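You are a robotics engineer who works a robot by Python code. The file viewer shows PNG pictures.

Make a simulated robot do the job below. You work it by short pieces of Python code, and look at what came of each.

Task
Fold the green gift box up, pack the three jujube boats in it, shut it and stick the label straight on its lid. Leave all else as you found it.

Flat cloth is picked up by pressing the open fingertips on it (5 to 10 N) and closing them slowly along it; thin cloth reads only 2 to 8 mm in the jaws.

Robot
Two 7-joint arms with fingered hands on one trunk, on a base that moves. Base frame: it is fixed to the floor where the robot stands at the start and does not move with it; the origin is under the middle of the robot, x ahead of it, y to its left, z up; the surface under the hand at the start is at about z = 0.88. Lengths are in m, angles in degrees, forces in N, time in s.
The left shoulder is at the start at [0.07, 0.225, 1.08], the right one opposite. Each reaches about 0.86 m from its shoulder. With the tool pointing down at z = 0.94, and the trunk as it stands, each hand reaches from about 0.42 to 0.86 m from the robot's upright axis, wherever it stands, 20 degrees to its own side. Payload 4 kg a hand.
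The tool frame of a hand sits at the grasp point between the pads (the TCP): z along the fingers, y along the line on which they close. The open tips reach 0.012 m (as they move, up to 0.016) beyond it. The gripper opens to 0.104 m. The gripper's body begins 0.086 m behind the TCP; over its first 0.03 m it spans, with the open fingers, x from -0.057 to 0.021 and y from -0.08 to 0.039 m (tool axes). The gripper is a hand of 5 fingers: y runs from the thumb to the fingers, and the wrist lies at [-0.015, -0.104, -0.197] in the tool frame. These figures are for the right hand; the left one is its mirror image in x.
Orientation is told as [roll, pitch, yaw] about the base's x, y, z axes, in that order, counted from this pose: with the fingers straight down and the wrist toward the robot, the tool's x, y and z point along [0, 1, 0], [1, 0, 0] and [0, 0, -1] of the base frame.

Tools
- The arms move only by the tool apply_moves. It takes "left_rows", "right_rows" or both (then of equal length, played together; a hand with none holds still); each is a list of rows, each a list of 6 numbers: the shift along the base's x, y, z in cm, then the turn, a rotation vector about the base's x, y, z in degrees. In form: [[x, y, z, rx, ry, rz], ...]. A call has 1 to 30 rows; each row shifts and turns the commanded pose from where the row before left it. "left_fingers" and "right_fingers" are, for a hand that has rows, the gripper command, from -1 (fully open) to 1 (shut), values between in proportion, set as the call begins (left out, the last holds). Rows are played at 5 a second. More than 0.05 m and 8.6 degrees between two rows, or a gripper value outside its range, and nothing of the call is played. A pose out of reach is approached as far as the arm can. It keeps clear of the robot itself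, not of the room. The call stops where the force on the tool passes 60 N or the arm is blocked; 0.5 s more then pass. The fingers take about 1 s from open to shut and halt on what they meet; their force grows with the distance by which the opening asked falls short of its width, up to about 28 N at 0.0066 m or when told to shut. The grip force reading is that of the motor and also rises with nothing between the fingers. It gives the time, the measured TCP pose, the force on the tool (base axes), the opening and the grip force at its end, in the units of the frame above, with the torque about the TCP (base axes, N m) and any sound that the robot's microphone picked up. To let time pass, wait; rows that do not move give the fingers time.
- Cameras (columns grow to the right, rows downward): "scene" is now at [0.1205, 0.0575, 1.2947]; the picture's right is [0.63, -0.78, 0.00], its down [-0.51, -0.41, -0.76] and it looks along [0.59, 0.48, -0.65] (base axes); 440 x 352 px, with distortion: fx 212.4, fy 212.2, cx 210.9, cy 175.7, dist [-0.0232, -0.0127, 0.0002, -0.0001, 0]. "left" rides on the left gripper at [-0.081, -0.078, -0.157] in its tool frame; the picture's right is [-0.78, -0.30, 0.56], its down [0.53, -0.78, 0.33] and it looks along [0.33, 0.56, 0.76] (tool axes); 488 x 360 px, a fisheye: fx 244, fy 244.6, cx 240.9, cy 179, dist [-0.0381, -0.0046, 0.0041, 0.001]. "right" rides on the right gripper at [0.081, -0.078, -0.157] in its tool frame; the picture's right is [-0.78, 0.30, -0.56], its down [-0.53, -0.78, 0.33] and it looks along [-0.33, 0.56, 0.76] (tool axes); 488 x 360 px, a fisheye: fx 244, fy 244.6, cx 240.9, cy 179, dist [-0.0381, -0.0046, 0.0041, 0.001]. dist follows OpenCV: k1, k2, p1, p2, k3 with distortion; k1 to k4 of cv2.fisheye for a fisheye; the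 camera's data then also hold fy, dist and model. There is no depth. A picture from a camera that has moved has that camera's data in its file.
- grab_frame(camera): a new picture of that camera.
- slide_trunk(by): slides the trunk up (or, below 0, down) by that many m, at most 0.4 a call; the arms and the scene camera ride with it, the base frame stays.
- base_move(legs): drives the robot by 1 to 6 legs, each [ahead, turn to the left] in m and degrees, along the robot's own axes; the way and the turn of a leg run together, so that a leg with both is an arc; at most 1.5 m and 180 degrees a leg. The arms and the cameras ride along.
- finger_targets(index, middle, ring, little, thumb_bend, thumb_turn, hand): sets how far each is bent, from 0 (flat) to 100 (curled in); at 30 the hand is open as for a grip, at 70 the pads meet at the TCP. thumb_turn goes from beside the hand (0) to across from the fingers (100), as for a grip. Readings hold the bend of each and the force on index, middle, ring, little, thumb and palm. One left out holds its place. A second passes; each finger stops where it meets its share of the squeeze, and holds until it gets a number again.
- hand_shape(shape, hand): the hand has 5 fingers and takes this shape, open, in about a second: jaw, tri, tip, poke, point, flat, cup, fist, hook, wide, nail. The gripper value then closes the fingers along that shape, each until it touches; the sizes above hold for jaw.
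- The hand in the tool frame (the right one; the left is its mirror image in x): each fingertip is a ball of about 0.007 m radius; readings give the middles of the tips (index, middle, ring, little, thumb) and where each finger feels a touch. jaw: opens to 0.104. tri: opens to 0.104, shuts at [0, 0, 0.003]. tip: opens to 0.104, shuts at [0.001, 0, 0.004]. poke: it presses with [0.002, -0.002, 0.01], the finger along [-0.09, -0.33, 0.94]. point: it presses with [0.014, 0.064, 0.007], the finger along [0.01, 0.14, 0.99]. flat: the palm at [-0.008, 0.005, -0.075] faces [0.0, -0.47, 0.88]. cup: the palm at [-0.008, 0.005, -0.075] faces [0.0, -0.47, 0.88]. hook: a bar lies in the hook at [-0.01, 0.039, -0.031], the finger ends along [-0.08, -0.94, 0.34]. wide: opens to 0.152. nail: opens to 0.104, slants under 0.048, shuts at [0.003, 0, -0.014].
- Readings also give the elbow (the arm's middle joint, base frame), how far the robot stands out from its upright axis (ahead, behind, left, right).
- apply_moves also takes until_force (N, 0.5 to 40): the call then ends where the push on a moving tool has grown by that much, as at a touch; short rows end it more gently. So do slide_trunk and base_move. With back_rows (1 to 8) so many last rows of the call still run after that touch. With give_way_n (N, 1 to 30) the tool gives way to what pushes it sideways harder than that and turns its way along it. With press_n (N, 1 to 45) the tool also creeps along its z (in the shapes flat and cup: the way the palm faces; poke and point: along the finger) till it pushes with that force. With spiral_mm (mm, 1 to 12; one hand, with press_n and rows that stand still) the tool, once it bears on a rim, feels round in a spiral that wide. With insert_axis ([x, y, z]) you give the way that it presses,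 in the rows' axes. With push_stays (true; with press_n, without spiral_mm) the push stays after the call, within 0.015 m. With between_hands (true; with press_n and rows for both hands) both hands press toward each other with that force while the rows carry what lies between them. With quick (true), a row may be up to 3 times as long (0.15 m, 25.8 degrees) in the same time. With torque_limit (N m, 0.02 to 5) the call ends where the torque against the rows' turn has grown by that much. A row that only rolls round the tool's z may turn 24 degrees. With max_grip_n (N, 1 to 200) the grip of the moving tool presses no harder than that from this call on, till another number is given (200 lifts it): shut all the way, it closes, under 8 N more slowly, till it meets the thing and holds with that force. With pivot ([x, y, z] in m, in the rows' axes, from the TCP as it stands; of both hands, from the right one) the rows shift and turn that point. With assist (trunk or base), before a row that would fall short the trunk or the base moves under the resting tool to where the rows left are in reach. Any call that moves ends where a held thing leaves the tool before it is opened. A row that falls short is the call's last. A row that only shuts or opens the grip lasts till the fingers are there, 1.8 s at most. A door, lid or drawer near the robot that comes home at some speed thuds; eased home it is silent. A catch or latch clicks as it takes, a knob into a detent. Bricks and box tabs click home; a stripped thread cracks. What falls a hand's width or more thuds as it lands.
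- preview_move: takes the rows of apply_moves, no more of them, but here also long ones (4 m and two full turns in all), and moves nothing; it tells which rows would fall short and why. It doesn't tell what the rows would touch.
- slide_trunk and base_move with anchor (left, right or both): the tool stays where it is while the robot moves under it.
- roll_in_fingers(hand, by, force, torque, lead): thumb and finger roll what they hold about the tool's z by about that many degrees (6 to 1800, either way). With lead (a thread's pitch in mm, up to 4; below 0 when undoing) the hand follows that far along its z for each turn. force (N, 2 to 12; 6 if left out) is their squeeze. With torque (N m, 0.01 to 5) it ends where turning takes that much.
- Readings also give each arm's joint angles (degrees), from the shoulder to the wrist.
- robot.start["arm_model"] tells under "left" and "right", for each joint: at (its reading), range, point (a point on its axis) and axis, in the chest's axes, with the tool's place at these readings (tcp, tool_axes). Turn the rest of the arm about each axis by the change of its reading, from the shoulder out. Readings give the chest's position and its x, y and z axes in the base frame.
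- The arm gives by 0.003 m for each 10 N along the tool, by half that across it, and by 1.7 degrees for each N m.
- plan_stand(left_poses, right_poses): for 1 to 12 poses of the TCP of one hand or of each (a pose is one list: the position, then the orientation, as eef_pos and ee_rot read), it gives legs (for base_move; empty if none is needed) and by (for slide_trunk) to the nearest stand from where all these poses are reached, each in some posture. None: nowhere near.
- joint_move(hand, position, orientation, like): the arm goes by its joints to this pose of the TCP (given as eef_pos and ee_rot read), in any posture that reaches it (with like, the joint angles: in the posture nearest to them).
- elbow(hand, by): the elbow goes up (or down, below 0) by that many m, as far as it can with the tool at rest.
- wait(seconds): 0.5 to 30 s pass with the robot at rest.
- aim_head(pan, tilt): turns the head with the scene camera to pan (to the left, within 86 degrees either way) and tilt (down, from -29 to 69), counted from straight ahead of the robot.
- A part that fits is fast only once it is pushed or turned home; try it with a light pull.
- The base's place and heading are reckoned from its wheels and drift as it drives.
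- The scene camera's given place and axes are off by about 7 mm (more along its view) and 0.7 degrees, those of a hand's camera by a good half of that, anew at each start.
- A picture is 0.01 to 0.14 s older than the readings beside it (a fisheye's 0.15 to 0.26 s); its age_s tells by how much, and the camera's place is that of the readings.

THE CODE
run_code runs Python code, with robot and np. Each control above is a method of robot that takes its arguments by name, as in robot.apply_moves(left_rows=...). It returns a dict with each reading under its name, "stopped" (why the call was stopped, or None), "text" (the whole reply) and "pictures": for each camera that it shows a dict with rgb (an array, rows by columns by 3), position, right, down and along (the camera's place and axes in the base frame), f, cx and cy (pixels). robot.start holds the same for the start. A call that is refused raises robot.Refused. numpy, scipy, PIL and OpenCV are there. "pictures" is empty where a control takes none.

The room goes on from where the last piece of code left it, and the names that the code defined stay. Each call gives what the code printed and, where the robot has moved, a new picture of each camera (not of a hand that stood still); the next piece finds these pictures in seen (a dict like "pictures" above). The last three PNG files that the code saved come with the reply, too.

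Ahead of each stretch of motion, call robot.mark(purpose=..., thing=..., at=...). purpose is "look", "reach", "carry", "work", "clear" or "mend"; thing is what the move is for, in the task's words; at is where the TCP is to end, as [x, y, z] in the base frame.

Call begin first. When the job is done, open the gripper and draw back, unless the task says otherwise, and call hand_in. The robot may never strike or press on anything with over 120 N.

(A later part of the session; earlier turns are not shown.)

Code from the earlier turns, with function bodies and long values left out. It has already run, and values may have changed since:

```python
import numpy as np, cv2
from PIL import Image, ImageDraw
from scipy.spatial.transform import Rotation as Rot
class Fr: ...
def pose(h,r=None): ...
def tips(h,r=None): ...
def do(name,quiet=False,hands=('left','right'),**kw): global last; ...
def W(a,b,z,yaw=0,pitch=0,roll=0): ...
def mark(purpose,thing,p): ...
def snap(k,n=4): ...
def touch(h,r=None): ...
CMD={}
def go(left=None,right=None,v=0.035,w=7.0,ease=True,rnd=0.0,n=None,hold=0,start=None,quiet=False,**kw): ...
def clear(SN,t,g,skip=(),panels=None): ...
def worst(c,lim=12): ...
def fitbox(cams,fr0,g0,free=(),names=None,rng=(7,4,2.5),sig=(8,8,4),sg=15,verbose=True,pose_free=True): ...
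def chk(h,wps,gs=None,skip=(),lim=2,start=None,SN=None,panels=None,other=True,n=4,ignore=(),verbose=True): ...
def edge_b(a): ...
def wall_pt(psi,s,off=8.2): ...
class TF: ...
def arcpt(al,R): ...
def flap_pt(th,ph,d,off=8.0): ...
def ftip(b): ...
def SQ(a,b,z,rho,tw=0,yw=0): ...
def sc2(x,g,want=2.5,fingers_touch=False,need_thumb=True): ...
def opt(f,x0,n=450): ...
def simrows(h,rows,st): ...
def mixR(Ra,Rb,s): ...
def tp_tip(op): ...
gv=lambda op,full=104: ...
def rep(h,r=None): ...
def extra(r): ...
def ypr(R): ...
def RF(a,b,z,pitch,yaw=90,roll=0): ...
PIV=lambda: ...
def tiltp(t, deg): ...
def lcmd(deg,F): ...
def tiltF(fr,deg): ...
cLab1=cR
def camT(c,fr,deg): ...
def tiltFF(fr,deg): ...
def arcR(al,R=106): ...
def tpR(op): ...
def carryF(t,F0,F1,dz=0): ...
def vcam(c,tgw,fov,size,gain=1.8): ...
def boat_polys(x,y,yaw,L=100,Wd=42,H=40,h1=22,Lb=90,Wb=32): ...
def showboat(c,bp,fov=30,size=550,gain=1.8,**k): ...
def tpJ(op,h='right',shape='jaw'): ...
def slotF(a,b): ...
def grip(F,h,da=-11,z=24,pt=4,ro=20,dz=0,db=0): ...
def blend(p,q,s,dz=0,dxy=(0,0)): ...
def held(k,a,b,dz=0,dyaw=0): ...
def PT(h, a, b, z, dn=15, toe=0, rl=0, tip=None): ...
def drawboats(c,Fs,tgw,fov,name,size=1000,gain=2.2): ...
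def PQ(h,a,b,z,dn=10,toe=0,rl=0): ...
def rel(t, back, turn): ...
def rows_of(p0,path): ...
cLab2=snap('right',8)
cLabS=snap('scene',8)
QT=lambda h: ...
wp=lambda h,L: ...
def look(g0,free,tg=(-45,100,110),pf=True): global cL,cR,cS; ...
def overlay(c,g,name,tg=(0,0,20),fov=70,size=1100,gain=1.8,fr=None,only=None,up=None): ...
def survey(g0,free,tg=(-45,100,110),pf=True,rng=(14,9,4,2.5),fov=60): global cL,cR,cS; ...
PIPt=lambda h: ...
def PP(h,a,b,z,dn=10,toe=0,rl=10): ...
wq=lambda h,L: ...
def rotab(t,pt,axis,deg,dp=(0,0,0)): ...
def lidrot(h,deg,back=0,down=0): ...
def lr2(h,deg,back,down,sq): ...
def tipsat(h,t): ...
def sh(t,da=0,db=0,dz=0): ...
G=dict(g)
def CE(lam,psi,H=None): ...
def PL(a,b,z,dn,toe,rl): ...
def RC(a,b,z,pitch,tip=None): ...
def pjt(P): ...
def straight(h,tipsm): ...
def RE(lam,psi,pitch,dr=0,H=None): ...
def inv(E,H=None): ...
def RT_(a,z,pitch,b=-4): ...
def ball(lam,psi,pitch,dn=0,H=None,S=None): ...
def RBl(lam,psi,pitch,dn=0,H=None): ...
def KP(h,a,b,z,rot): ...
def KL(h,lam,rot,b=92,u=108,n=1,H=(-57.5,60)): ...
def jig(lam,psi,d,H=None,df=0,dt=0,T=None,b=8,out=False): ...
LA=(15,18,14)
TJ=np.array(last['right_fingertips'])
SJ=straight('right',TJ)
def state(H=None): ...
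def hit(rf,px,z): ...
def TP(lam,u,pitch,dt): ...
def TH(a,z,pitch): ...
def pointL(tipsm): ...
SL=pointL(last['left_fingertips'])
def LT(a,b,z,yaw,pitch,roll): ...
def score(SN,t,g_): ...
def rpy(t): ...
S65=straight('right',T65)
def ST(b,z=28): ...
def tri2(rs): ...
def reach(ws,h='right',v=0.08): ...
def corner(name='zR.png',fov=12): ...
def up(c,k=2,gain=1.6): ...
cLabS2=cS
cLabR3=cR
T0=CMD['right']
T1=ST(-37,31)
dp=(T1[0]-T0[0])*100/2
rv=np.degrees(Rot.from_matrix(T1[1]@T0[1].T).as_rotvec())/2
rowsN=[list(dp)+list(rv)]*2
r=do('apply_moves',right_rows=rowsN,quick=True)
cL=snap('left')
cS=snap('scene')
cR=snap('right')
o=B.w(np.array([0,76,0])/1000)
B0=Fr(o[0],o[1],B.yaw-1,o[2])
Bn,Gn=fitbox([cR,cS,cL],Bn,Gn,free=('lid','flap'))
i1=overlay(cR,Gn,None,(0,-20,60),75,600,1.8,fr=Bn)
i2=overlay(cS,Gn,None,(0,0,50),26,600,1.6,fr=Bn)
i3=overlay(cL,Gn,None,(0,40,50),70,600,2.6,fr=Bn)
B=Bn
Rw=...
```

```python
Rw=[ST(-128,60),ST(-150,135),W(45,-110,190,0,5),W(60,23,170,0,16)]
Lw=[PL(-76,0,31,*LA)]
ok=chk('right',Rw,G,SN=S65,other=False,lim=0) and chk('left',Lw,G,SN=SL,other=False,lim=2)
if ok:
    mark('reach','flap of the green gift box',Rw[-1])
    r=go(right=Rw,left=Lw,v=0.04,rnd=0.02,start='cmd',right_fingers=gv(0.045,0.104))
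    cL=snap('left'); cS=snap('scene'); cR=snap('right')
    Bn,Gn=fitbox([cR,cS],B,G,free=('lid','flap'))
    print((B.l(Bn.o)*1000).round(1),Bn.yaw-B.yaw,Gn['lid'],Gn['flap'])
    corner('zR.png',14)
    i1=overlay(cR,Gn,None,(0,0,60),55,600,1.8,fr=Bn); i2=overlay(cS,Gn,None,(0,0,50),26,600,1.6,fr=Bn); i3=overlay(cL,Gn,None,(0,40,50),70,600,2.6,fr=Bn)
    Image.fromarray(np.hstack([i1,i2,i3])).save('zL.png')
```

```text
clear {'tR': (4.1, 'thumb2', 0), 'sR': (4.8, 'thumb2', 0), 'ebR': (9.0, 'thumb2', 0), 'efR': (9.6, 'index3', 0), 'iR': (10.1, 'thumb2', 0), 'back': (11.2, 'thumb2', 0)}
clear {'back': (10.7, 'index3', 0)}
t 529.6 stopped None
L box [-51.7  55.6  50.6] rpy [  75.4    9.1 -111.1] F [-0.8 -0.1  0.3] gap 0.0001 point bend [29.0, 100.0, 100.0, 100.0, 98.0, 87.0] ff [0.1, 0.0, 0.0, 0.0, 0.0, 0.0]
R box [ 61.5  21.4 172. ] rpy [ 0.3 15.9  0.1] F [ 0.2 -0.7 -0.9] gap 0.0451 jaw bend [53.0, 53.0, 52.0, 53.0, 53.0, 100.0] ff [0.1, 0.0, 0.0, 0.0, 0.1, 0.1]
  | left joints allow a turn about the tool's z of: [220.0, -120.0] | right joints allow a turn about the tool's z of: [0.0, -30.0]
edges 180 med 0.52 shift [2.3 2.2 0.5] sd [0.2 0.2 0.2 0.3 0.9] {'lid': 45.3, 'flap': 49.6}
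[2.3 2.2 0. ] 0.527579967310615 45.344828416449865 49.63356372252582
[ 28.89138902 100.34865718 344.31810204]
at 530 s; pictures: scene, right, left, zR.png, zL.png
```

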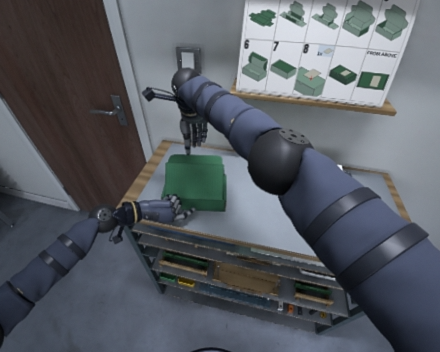

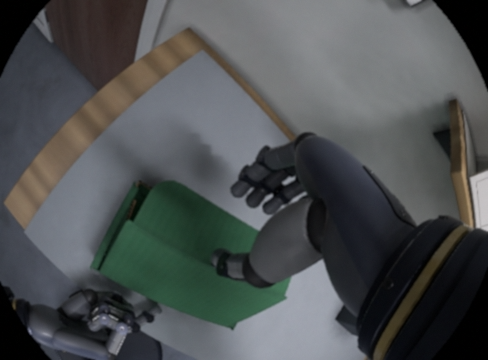

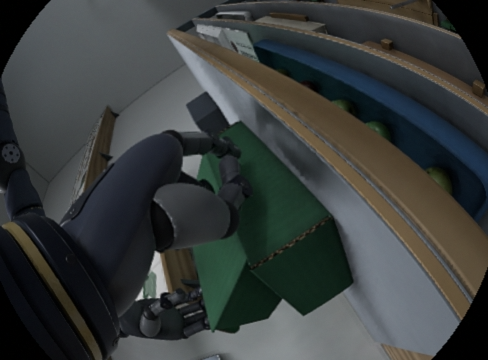

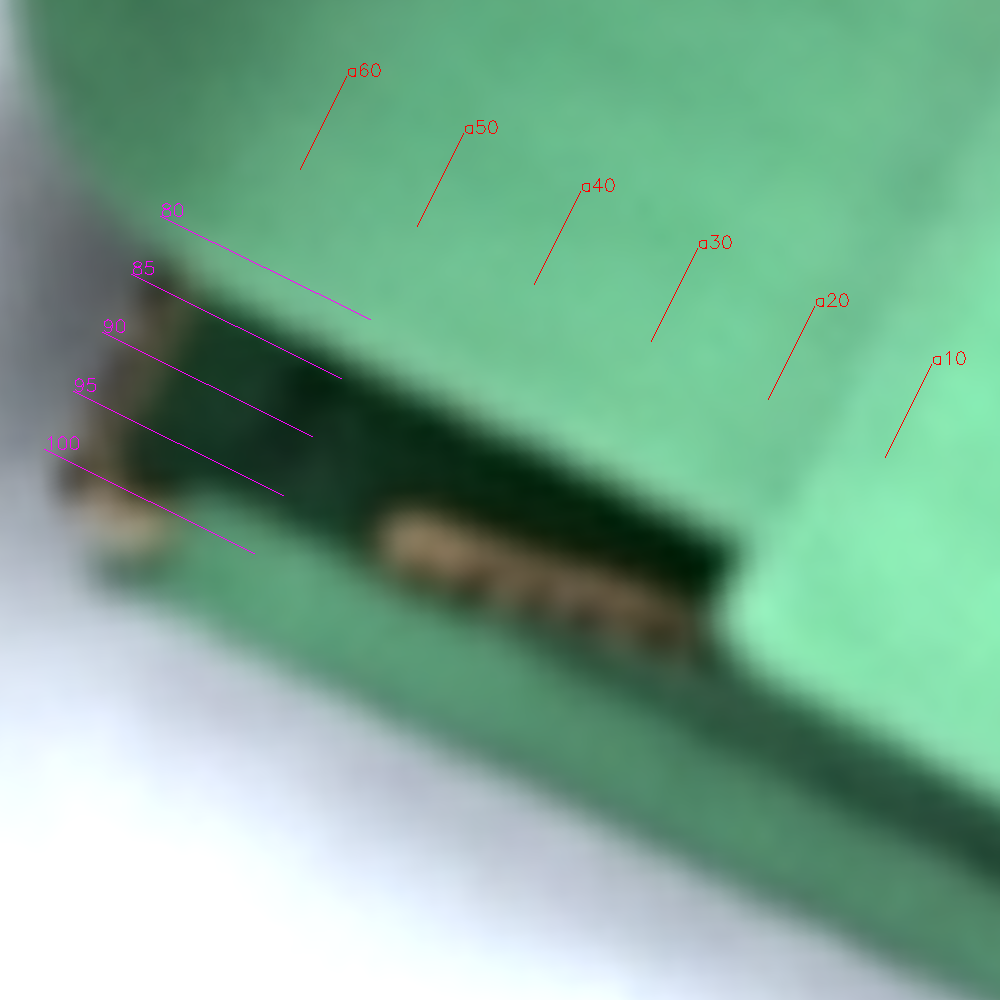

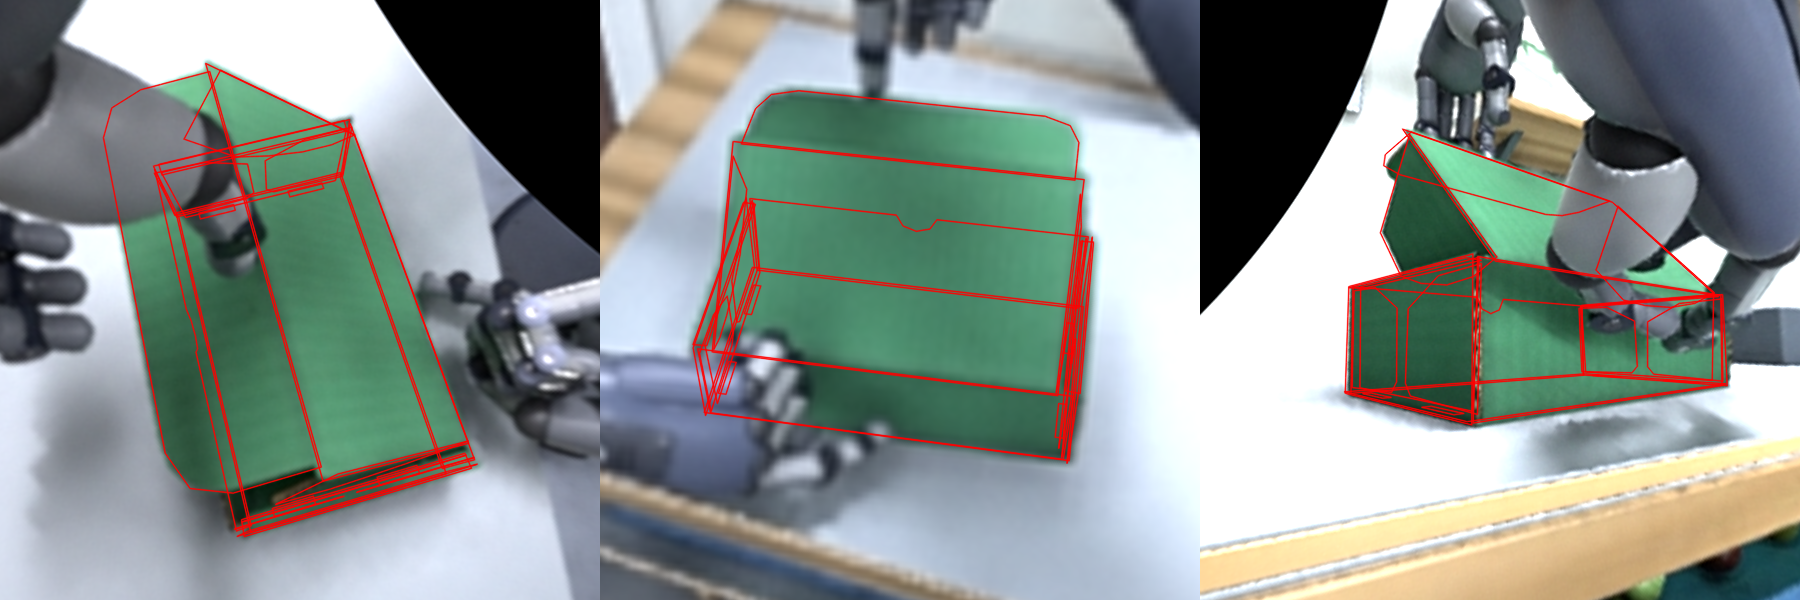

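```python
B=Bn; G['lid']=45.3; G['flap']=51
J0=jig(45.3,51,39,out=True)
Rw=[sh(J0,2,0,10),J0]; Lw=[PL(-65.6,0,30,*LA)]
print(reach(Rw+[jig(47.5,60,37.5),jig(52.5,78,36),jig(56.5,92,35),jig(61.5,102,32),jig(68,105,30),TP(74,66,4,3.5),TP(80,67,-2,3.5),TP(90,68,-5,3)],v=0.3))
print(worst(clear(SJ,J0,G),10))
mark('reach','flap of the green gift box',J0)
r=go(right=Rw,left=Lw,v=0.015,rnd=0.004,start='cmd',hold=1)
print(touch('left'),touch('right'),state())
```

```text
(45.3, 51, 39) Pf [ 60.6 141.8] Pt [  1.8 131. ] u 93 pitch -11.0 E [ 72.2 133.2]
every row is in reach
{'lid': (-1.6, 'thumb3'), 'flap': (-0.8, 'index3')}
t 531.9 stopped None
L box [-42.6  56.2  50.9] rpy [  75.4    9.1 -111.1] F [ 0.1  0.2 -0.6] gap 0.0001 point bend [29.0, 100.0, 100.0, 100.0, 98.0, 87.0] ff [0.0, 0.0, 0.1, 0.1, 0.0, 0.1]
R box [ 31.1   5.2 142.5] rpy [  0.1 -10.7   0.1] F [-0.3 -1.1 -0.8] gap 0.0451 jaw bend [53.0, 53.0, 52.0, 53.0, 53.0, 100.0] ff [0.1, 0.0, 0.1, 0.1, 0.4, 0.0]
  | right_touch: [-, -, -, -, [-0.0002, -0.0257, 0.0089]] | left joints allow a turn about the tool's z of: [220.0, -120.0] | right joints allow a turn about the tool's z of: [60.0, -110.0]
None [(4, 'box', [7.5, 5.0, 129.0], 'rel', [5.3, 0.3, -4.9])] {'lam': np.float64(44.250004428450254), 'u': np.float64(95.55213236762432), 'C': array([ 19.6, 140.3])}
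at 532 s; pictures: scene, right, left
```

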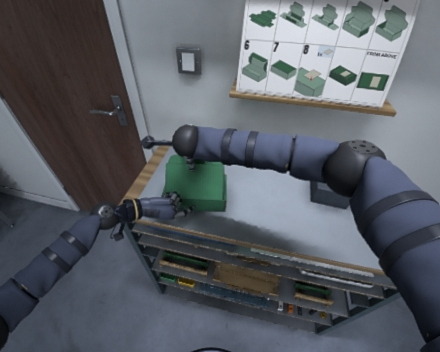

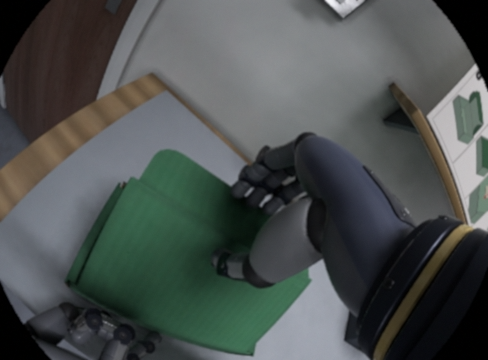

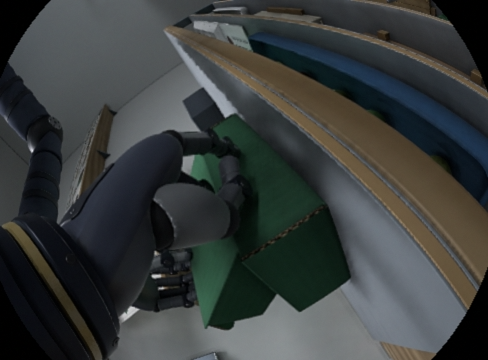

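```python
print(tips('left')[0].round(1))
Rw=[jig(47.5,60,37.5),jig(52.5,78,36),jig(56.5,92,35),jig(59,96,33,df=2.2,dt=0.5),jig(61.5,102,32,df=2.2,dt=0.5)]
mark('work','flap of the green gift box',Rw[-1])
r=go(right=Rw,left=[PL(-65.0,0,30,*LA)],v=0.008,w=4.5,rnd=0.002,start='cmd',hold=1)
print(touch('left'),touch('right'),state())
cR=snap('right'); cL=snap('left')
im,pj,rf=vcam(cR,B.w(np.array([45,40,70])/1000),50,900,2.2); im2,_,_=vcam(cL,B.w(np.array([20,80,75])/1000),50,900,2.8)
Image.fromarray(np.hstack([im,im2])).save('zR.png')
```

```text
[-67.5   1.3  27.7]
t 534.4 stopped None
L box [-40.5  54.2  50.6] rpy [  75.4    9.1 -111.2] F [0.  0.  0.2] gap 0.0001 point bend [29.0, 100.0, 100.0, 100.0, 98.0, 87.0] ff [0.3, 0.0, 0.0, 0.0, 0.0, 0.0]
R box [25.2  6.1 98.2] rpy [-0.1 12.7  0.3] F [3.5 0.3 3.8] gap 0.0427 jaw bend [52.0, 52.0, 52.0, 53.0, 54.0, 100.0] ff [2.0, 2.2, 0.0, 0.0, 1.5, 0.0]
  | left_touch: [[-0.013, 0.0607, 0.0064], -, -, -, -] | right_touch: [[0.0059, 0.0254, 0.0082], [-0.0114, 0.0253, 0.007], -, -, [0.0005, -0.0259, 0.0085]] | left joints allow a turn about the tool's z of: [220.0, -120.0] | right joints allow a turn about the tool's z of: [30.0, -70.0]
[(0, 'box', [-58.6, -0.7, 27.0], 'rel', [6.9, 0.0, -0.4])] [(0, 'box', [48.1, 12.1, 84.6], 'rel', [-6.0, -0.6, -2.0]), (1, 'box', [48.4, -5.2, 85.8], 'rel', [-5.4, -0.5, -2.4]), (4, 'box', [-2.0, 6.4, 95.6], 'rel', [2.8, 1.0, -6.2])] {'lam': np.float64(58.5166332132736), 'u': np.float64(66.86493849544766), 'C': array([ 37. , 118.5]), 0: (np.float64(104.7), np.float64(35.7), array([51.9, 69.3])), 1: (np.float64(103.6), np.float64(34.7), array([52.8, 69.6]))}
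at 534 s; pictures: scene, right, zR.png
```

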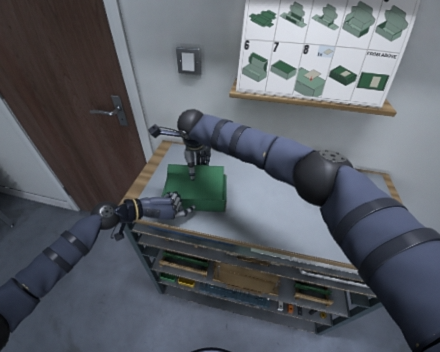

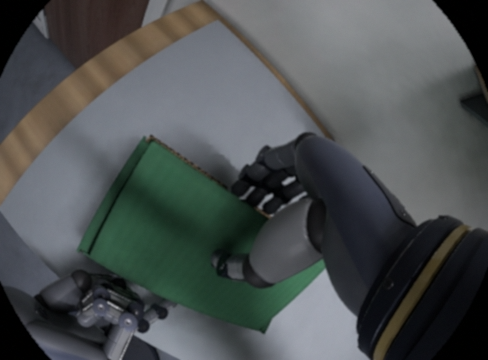

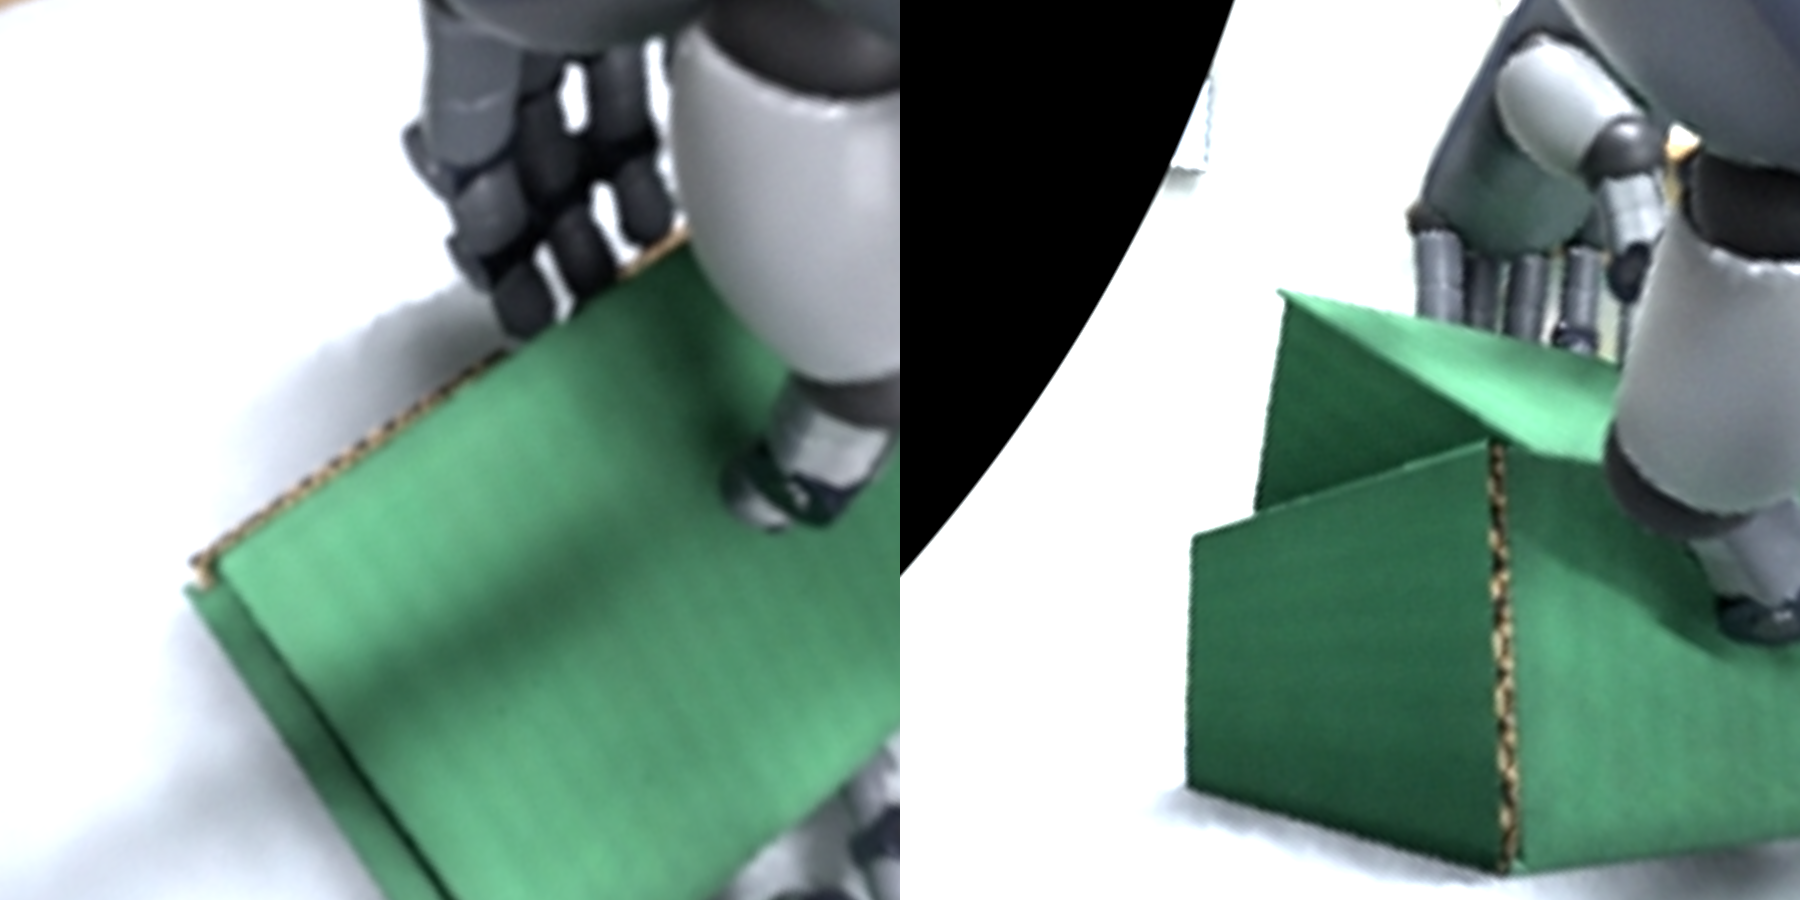

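```python
Rw=[jig(64,104,31.5,df=2.6,dt=1),jig(68,105,30,df=2.6,dt=1)]
mark('work','flap of the green gift box',Rw[-1])
r=go(right=Rw,v=0.005,w=3,start='cmd',hold=1,until_force=12)
if r['stopped']: CMD['right']=pose('right')
print(touch('left'),touch('right'),state())
cR=snap('right'); cL=snap('left')
im,pj,rf=vcam(cR,B.w(np.array([45,40,70])/1000),50,900,2.2); im2,_,_=vcam(cL,B.w(np.array([20,80,75])/1000),50,900,2.8)
Image.fromarray(np.hstack([im,im2])).save('zR.png')
```

```text
t 535.6 stopped None
L box [-40.7  54.3  50.4] rpy [  75.3    9.1 -111.2] F [-1.4 -1.3  0.6] gap 0.0962 point bend [29.0, 100.0, 100.0, 100.0, 98.0, 87.0] ff [0.7, 0.1, 0.0, 0.1, 0.1, 0.0]
R box [27.8  5.8 89.1] rpy [ 0.1 16.1  0.2] F [5.  0.8 5. ] gap 0.0465 jaw bend [53.0, 53.0, 52.0, 53.0, 51.0, 100.0] ff [1.6, 2.3, 0.1, 0.0, 3.3, 0.0]
  | left_touch: [[-0.0112, 0.0599, 0.0059], -, -, -, -] | right_touch: [[0.0061, 0.0253, 0.0061], [-0.0107, 0.0249, 0.0058], -, -, [0.0002, -0.0267, 0.0068]] | right joints allow a turn about the tool's z of: [20.0, -60.0]
[(0, 'box', [-58.7, -0.1, 28.8], 'rel', [7.3, 0.3, 0.9])] [(0, 'box', [50.4, 12.0, 76.2], 'rel', [-4.4, 0.2, -1.1]), (1, 'box', [50.1, -4.8, 76.6], 'rel', [-5.5, 0.2, -0.8]), (4, 'box', [0.2, 5.9, 90.0], 'rel', [3.6, 0.0, -4.7])] {'lam': np.float64(63.663519273292586), 'u': np.float64(66.01090818948032), 'C': array([ 41.9, 109.7]), 0: (np.float64(103.4), np.float64(34.6), array([53.4, 59.6])), 1: (np.float64(103.7), np.float64(34.1), array([53.1, 59.6]))}
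at 536 s; pictures: scene, right, left, zR.png
```

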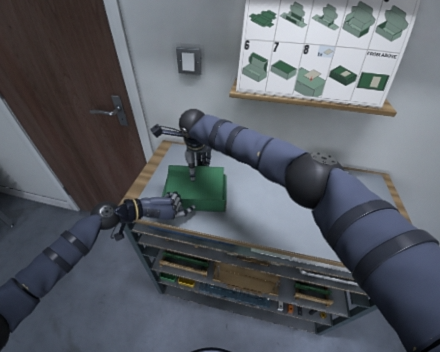

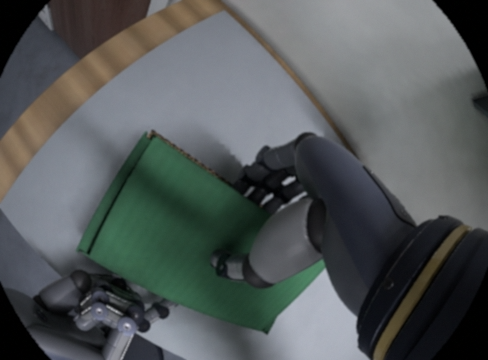

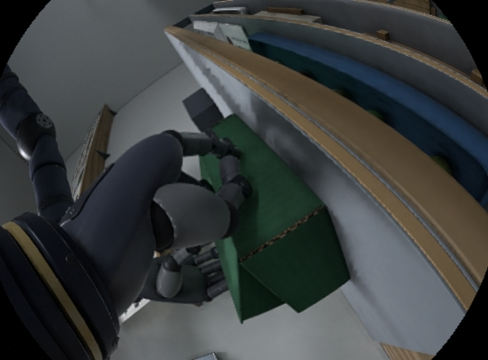

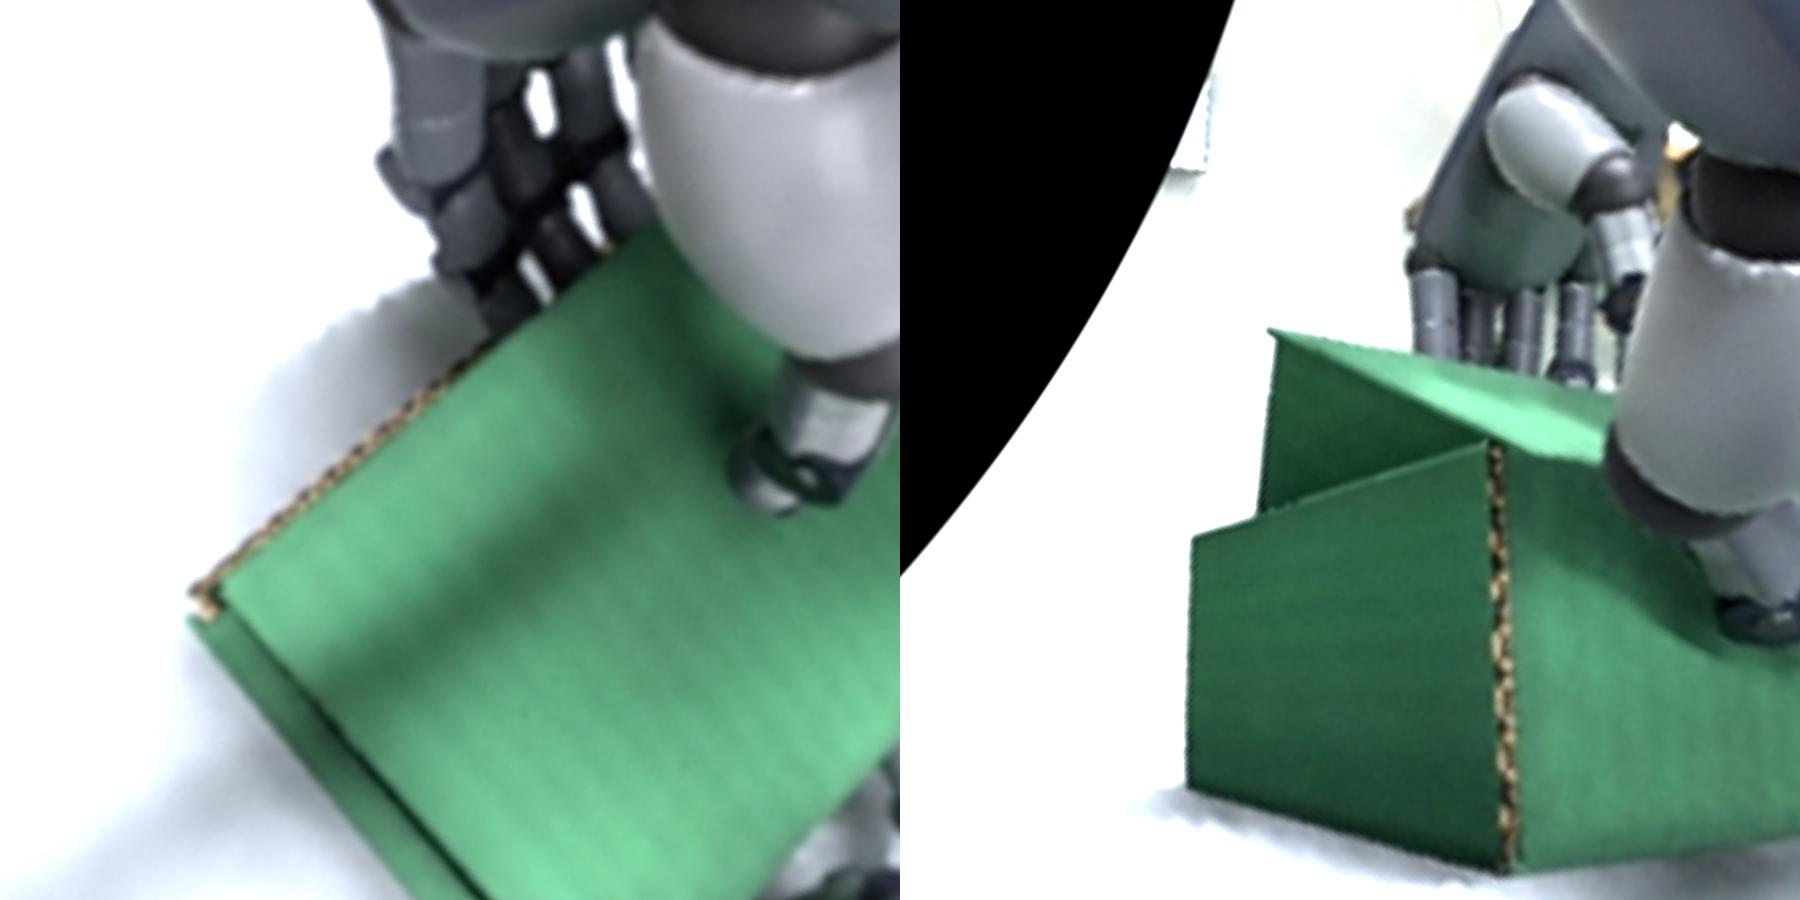

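```python
Rw=[jig(71,105,28,df=2.6,dt=1.5),TP(72,66,11,3.5),TP(76,66,3,3.5)]
for t in Rw: print((B.l(t[0])*1000).round(1), rpy(t[1]) if False else '', [(B.l(t[0]+t[1]@TJ[i])*1000).round(1) for i in (1,4)])
mark('work','lid of the green gift box',Rw[-1])
r=go(right=Rw,v=0.005,w=3,start='cmd',hold=1,until_force=11)
if r['stopped']: CMD['right']=pose('right')
print(touch('left'),touch('right'),state(), r['right_torque'])
cR=snap('right'); cL=snap('left')
im,pj,rf=vcam(cR,B.w(np.array([35,30,70])/1000),55,900,2.2); im2,_,_=vcam(cL,B.w(np.array([20,80,75])/1000),50,900,2.8)
Image.fromarray(np.hstack([im,im2])).save('zR.png')
```

```text
[26.6  8.  80.7]  [array([53.3, -2.6, 69.4]), array([-3.4,  8.4, 85.9])]
[33.5  7.6 80.6]  [array([61.1, -3. , 71.7]), array([ 3.2,  8. , 83.2])]
[35.   7.6 80.5]  [array([63.6, -3. , 75.5]), array([ 4.7,  8. , 78.9])]
t 537.7 stopped None
L box [-43.2  55.7  51.8] rpy [  75.4    9.1 -111.1] F [-0.   1.6 -0.2] gap 0.0001 point bend [29.0, 100.0, 100.0, 100.0, 98.0, 87.0] ff [0.1, 0.1, 0.0, 0.0, 0.0, 0.0]
R box [31.5  5.5 85.3] rpy [0.  3.6 0.1] F [-3.  -1.2  4.6] gap 0.0452 jaw bend [53.0, 53.0, 52.0, 53.0, 52.0, 100.0] ff [0.0, 0.1, 0.0, 0.1, 5.1, 0.0]
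  | right_touch: [-, -, -, -, [-0.0004, -0.0336, 0.0118]] | right joints allow a turn about the tool's z of: [40.0, -80.0]
None [(4, 'box', [-2.7, 5.1, 75.6], 'rel', [-1.7, -0.1, -8.7])] {'lam': np.float64(75.19698631166762), 'u': np.float64(58.035937142429255), 'C': array([49.8, 88.6])} [-0.06, 0.18, 0.06]
at 538 s; pictures: scene, right, left, zR.png
```

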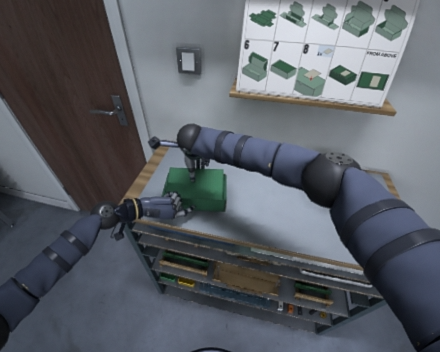

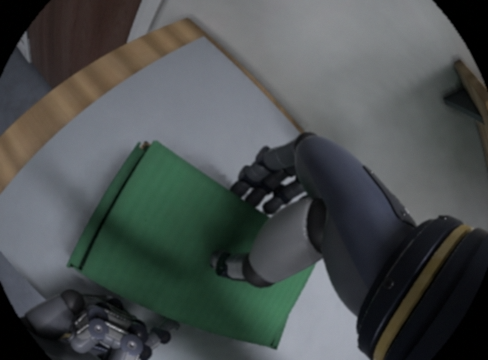

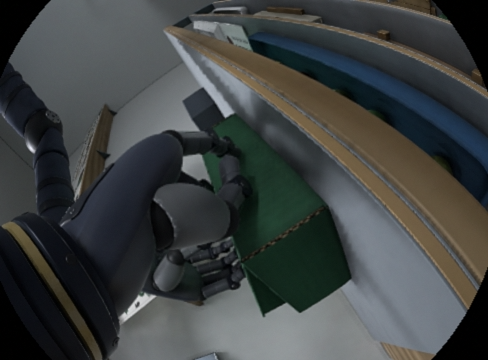

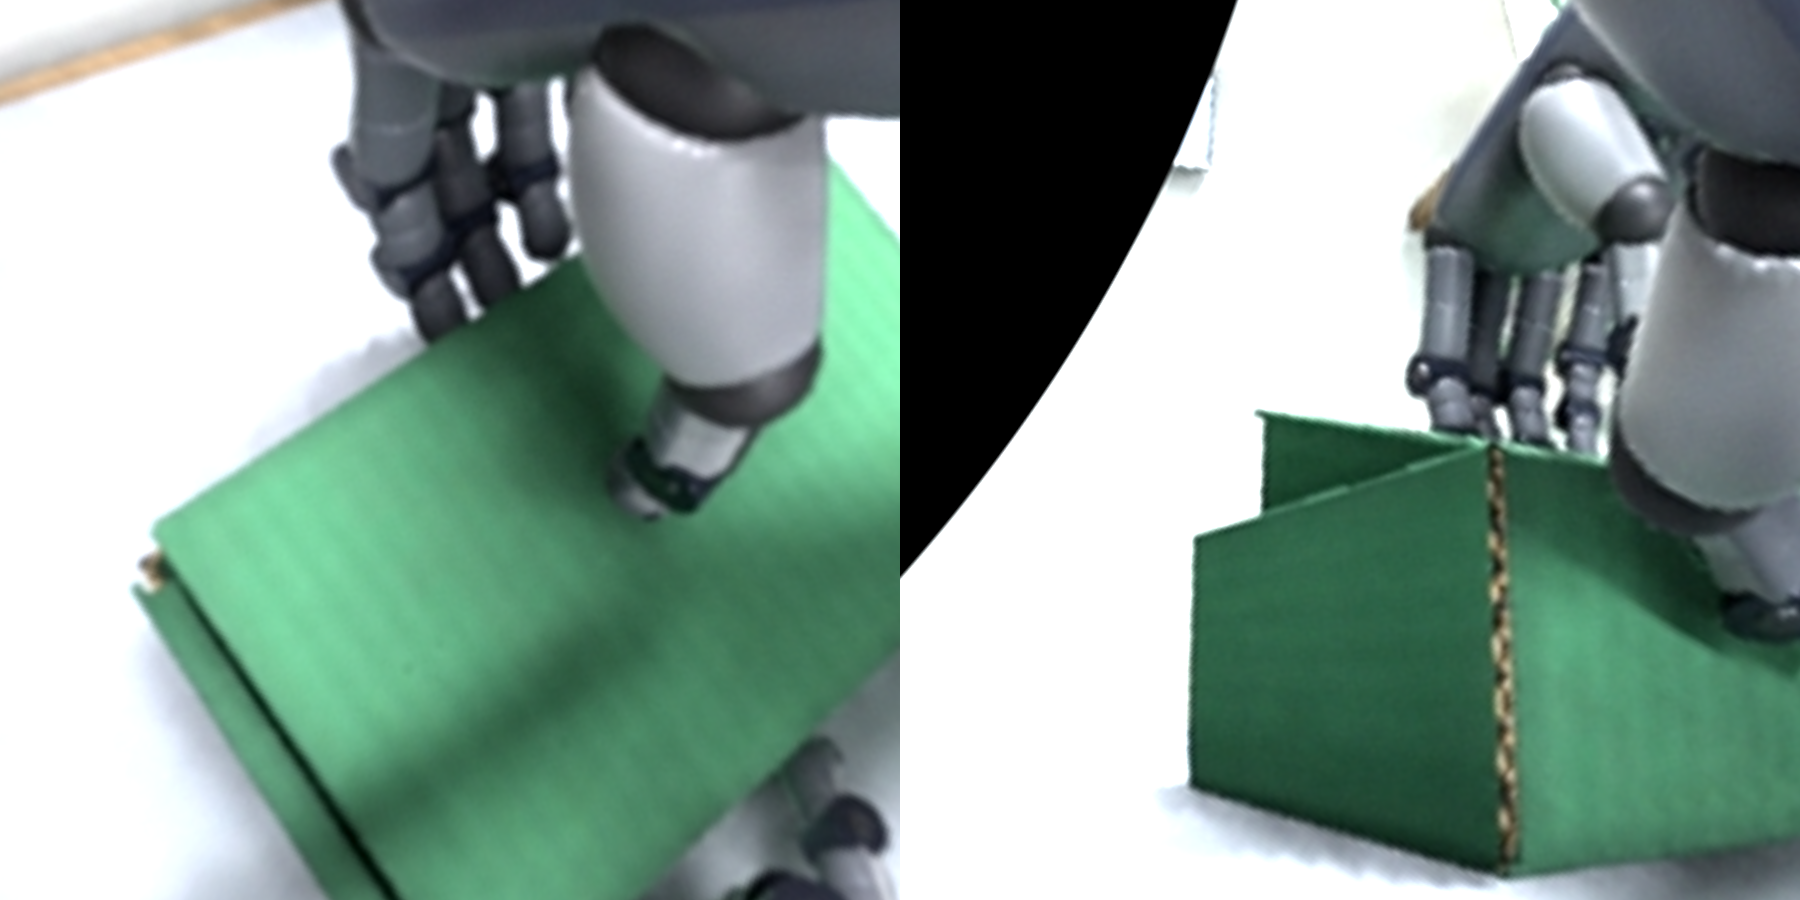

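```python
Rw=[TP(81,65,-1,3.5),TP(86,65,-4,3),TP(90,65,-5,2.5)]
mark('work','lid of the green gift box',Rw[-1])
r=go(right=Rw,v=0.005,w=3,start='cmd',hold=1,until_force=8)
if r['stopped']: CMD['right']=pose('right')
print(r['text'][:0],touch('left'),touch('right'),state(), r['right_torque'], r.get('sound'))
cR=snap('right'); cL=snap('left')
im,pj,rf=vcam(cR,B.w(np.array([20,20,60])/1000),65,900,2.2); im2,_,_=vcam(cL,B.w(np.array([0,80,60])/1000),50,900,2.8)
Image.fromarray(np.hstack([im,im2])).save('zR.png')
```

```text
t 539.4 stopped None
L box [-42.8  55.8  51.6] rpy [  75.4    9.1 -111.1] F [ 0.3 -1.1 -0.2] gap 0.0001 point bend [29.0, 100.0, 100.0, 100.0, 98.0, 87.0] ff [0.0, 0.0, 0.1, 0.0, 0.1, 0.0]
R box [33.3  4.9 74.2] rpy [ 0.1 -4.5  0. ] F [-0.5  1.1  3.7] gap 0.0436 jaw bend [53.0, 53.0, 52.0, 53.0, 53.0, 100.0] ff [0.1, 0.0, 0.1, 0.0, 4.1, 0.0]
  | right_touch: [-, -, -, -, [0.0049, -0.0304, 0.0115]] | right joints allow a turn about the tool's z of: [40.0, -90.0]
 None [(4, 'box', [3.9, 9.9, 60.4], 'rel', [-2.5, 3.2, -9.1])] {'lam': np.float64(90.36668297605885), 'u': np.float64(62.50127998689307), 'C': array([53.5, 59.3])} [0.01, 0.13, -0.01] None
at 539 s; pictures: scene, right, zR.png
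```

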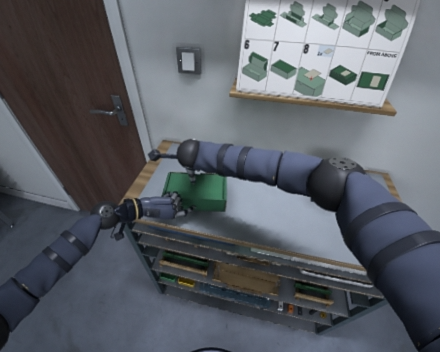

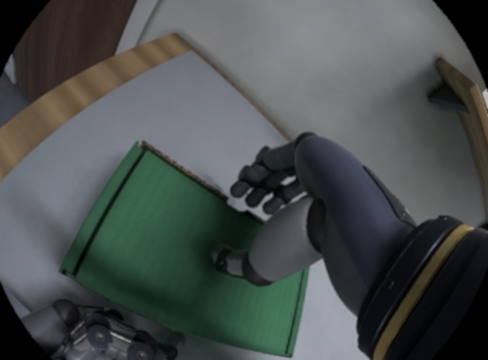

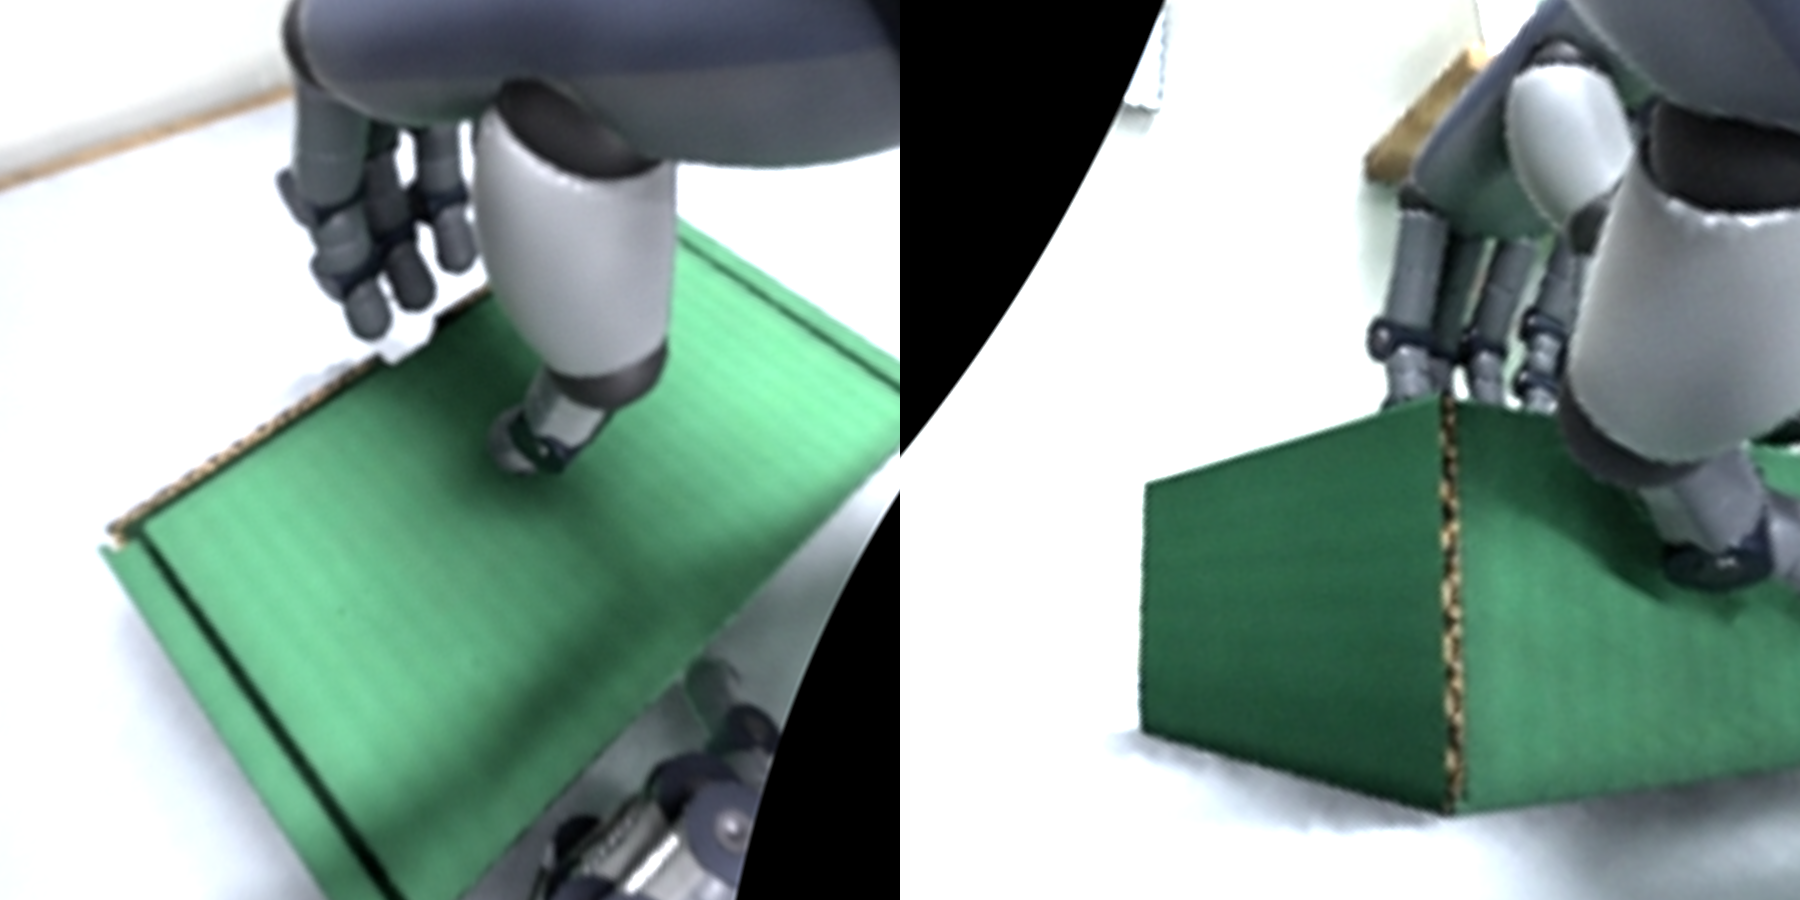

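```python
print(tips('right')[4].round(1))
Rw=[sh(CMD['right'],0,0,-4.5)]
mark('work','lid of the green gift box',Rw[-1])
r=go(right=Rw,v=0.0015,w=3,ease=False,start='cmd',hold=2,until_force=6)
if r['stopped']: CMD['right']=pose('right')
print(tips('right')[4].round(1),touch('right'),r['right_torque'], r.get('sound'))
cR=snap('right'); cL=snap('left')
im,pj,rf=vcam(cR,B.w(np.array([20,20,60])/1000),65,900,2.2); im2,_,_=vcam(cR,B.w(np.array([45,85,60])/1000),18,900,2.4)
Image.fromarray(np.hstack([im,im2])).save('zR.png')
```

```text
[ 6.4  6.6 69.5]
t 540.7 stopped None
L box [-42.9  55.8  51.6] rpy [  75.4    9.1 -111.1] F [-0.   0.2  0.5] gap 0.0001 point bend [29.0, 100.0, 100.0, 100.0, 98.0, 87.0] ff [0.0, 0.0, 0.0, 0.0, 0.1, 0.0]
R box [35.3  6.  71.4] rpy [ 0.2 -4.6 -0.1] F [2.1 1.2 7.7] gap 0.0446 jaw bend [53.0, 53.0, 52.0, 53.0, 53.0, 100.0] ff [0.0, 0.0, 0.1, 0.1, 8.1, 0.1]
  | left_mean force: [-0.33, 0.04, -0.31] | right_mean force: [1.5, 1.62, 7.49] | right_touch: [-, -, -, -, [0.0043, -0.0322, 0.0122]] | right joints allow a turn about the tool's z of: [40.0, -90.0]
[ 6.9  5.6 65.6] [(4, 'box', [4.2, 10.4, 56.7], 'rel', [-2.8, 4.7, -8.9])] [0.0, 0.23, -0.03] None
at 541 s; pictures: scene, zR.png
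```

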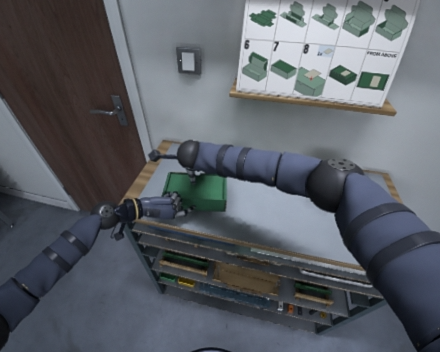

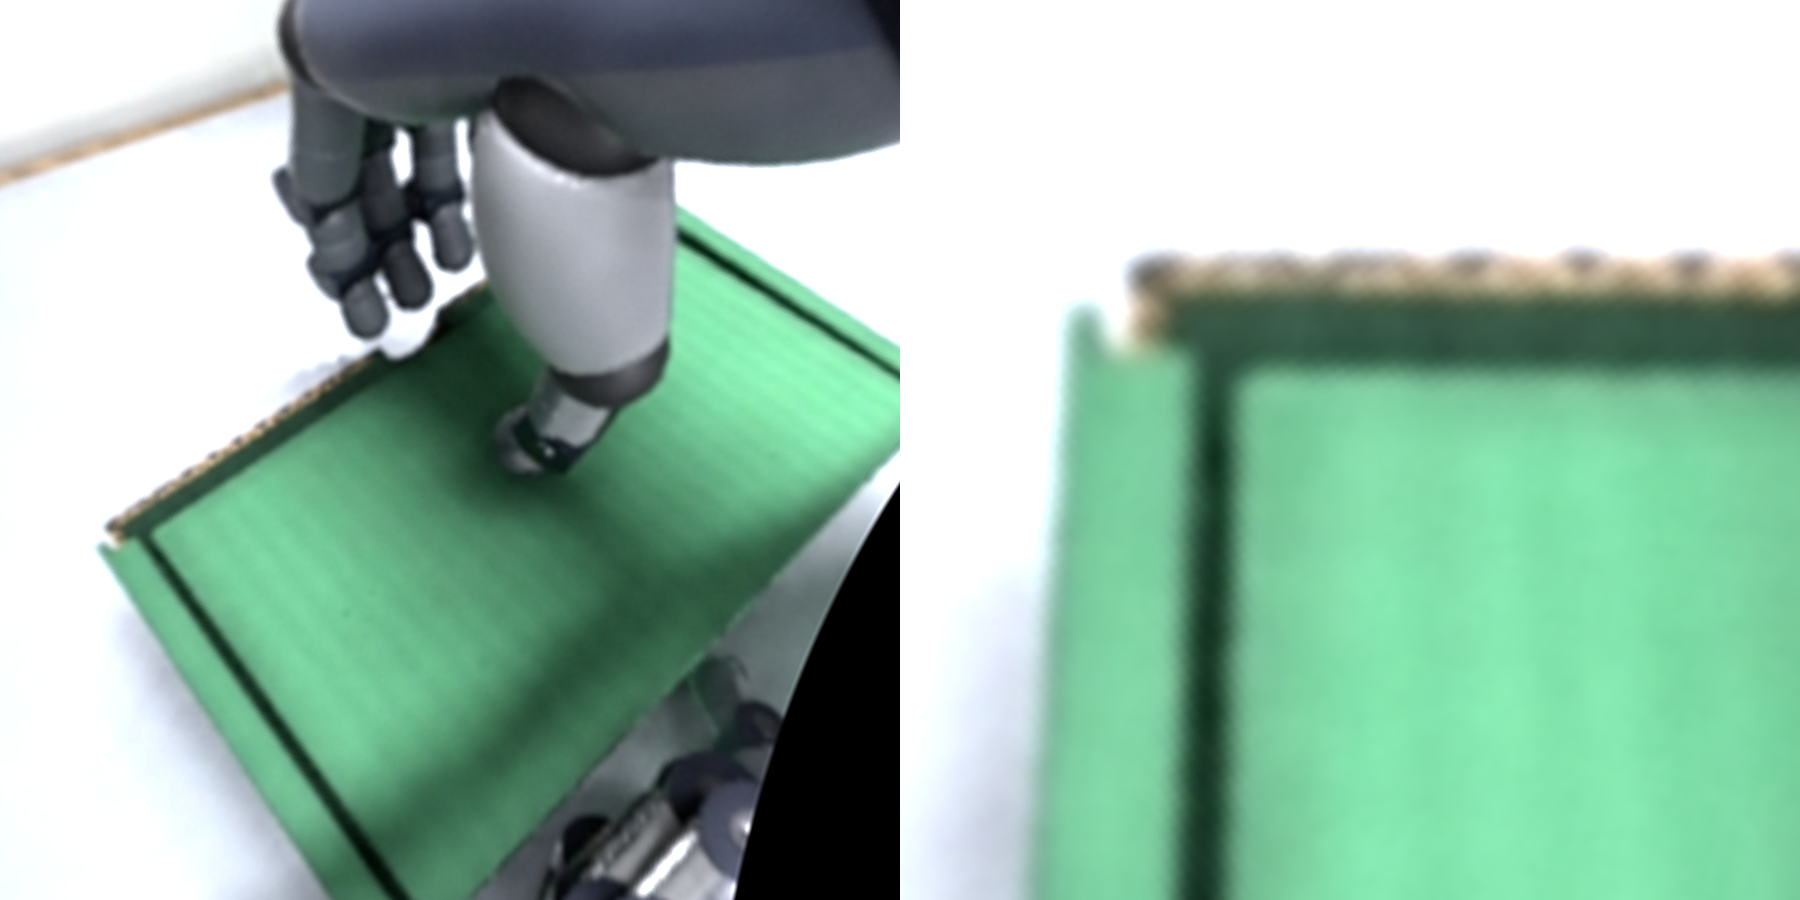

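```python
tg=np.array([0.685,-0.012,0.955])
i1,pj1,rf1=vcam(cLabR3,tg,32,900,1.6); i2,pj2,rf2=vcam(cLabS2,tg,16,900,1.2)
LC=np.array([[656.5,-42.5,964.3],[737,-42.5,964.3],[737,17.7,964.3],[656.5,17.7,964.3]])/1000
for im,pj in ((i1,pj1),(i2,pj2)):
    for p in pj(LC): cv2.circle(im,tuple(p.astype(int)),4,(255,0,0),1)
Image.fromarray(np.hstack([i1,i2])).save('zLab.png')
print(cLabR3['position'],cLabS2['position'])
ims=[]
for c in (cLab1,cLab2,cLabS):
    im,pj,_=vcam(c,tg,2*np.degrees(np.arctan(0.09/np.linalg.norm(np.array(c['position'])-tg))),600,1.4); print(c['position'])
    for p in pj(LC): cv2.circle(im,tuple(p.astype(int)),4,(255,0,0),1)
    ims.append(im)
Image.fromarray(np.hstack(ims)).save('zL.png')
```

```text
[0.47325005 0.14041977 1.10066448] [0.04511731 0.23922442 1.47991265]
[ 0.61697495 -0.08794216  1.07332234]
[0.42404324 0.08945874 1.02405595]
[0.18221971 0.28222358 1.47331328]
at 541 s; pictures: zLab.png, zL.png
```

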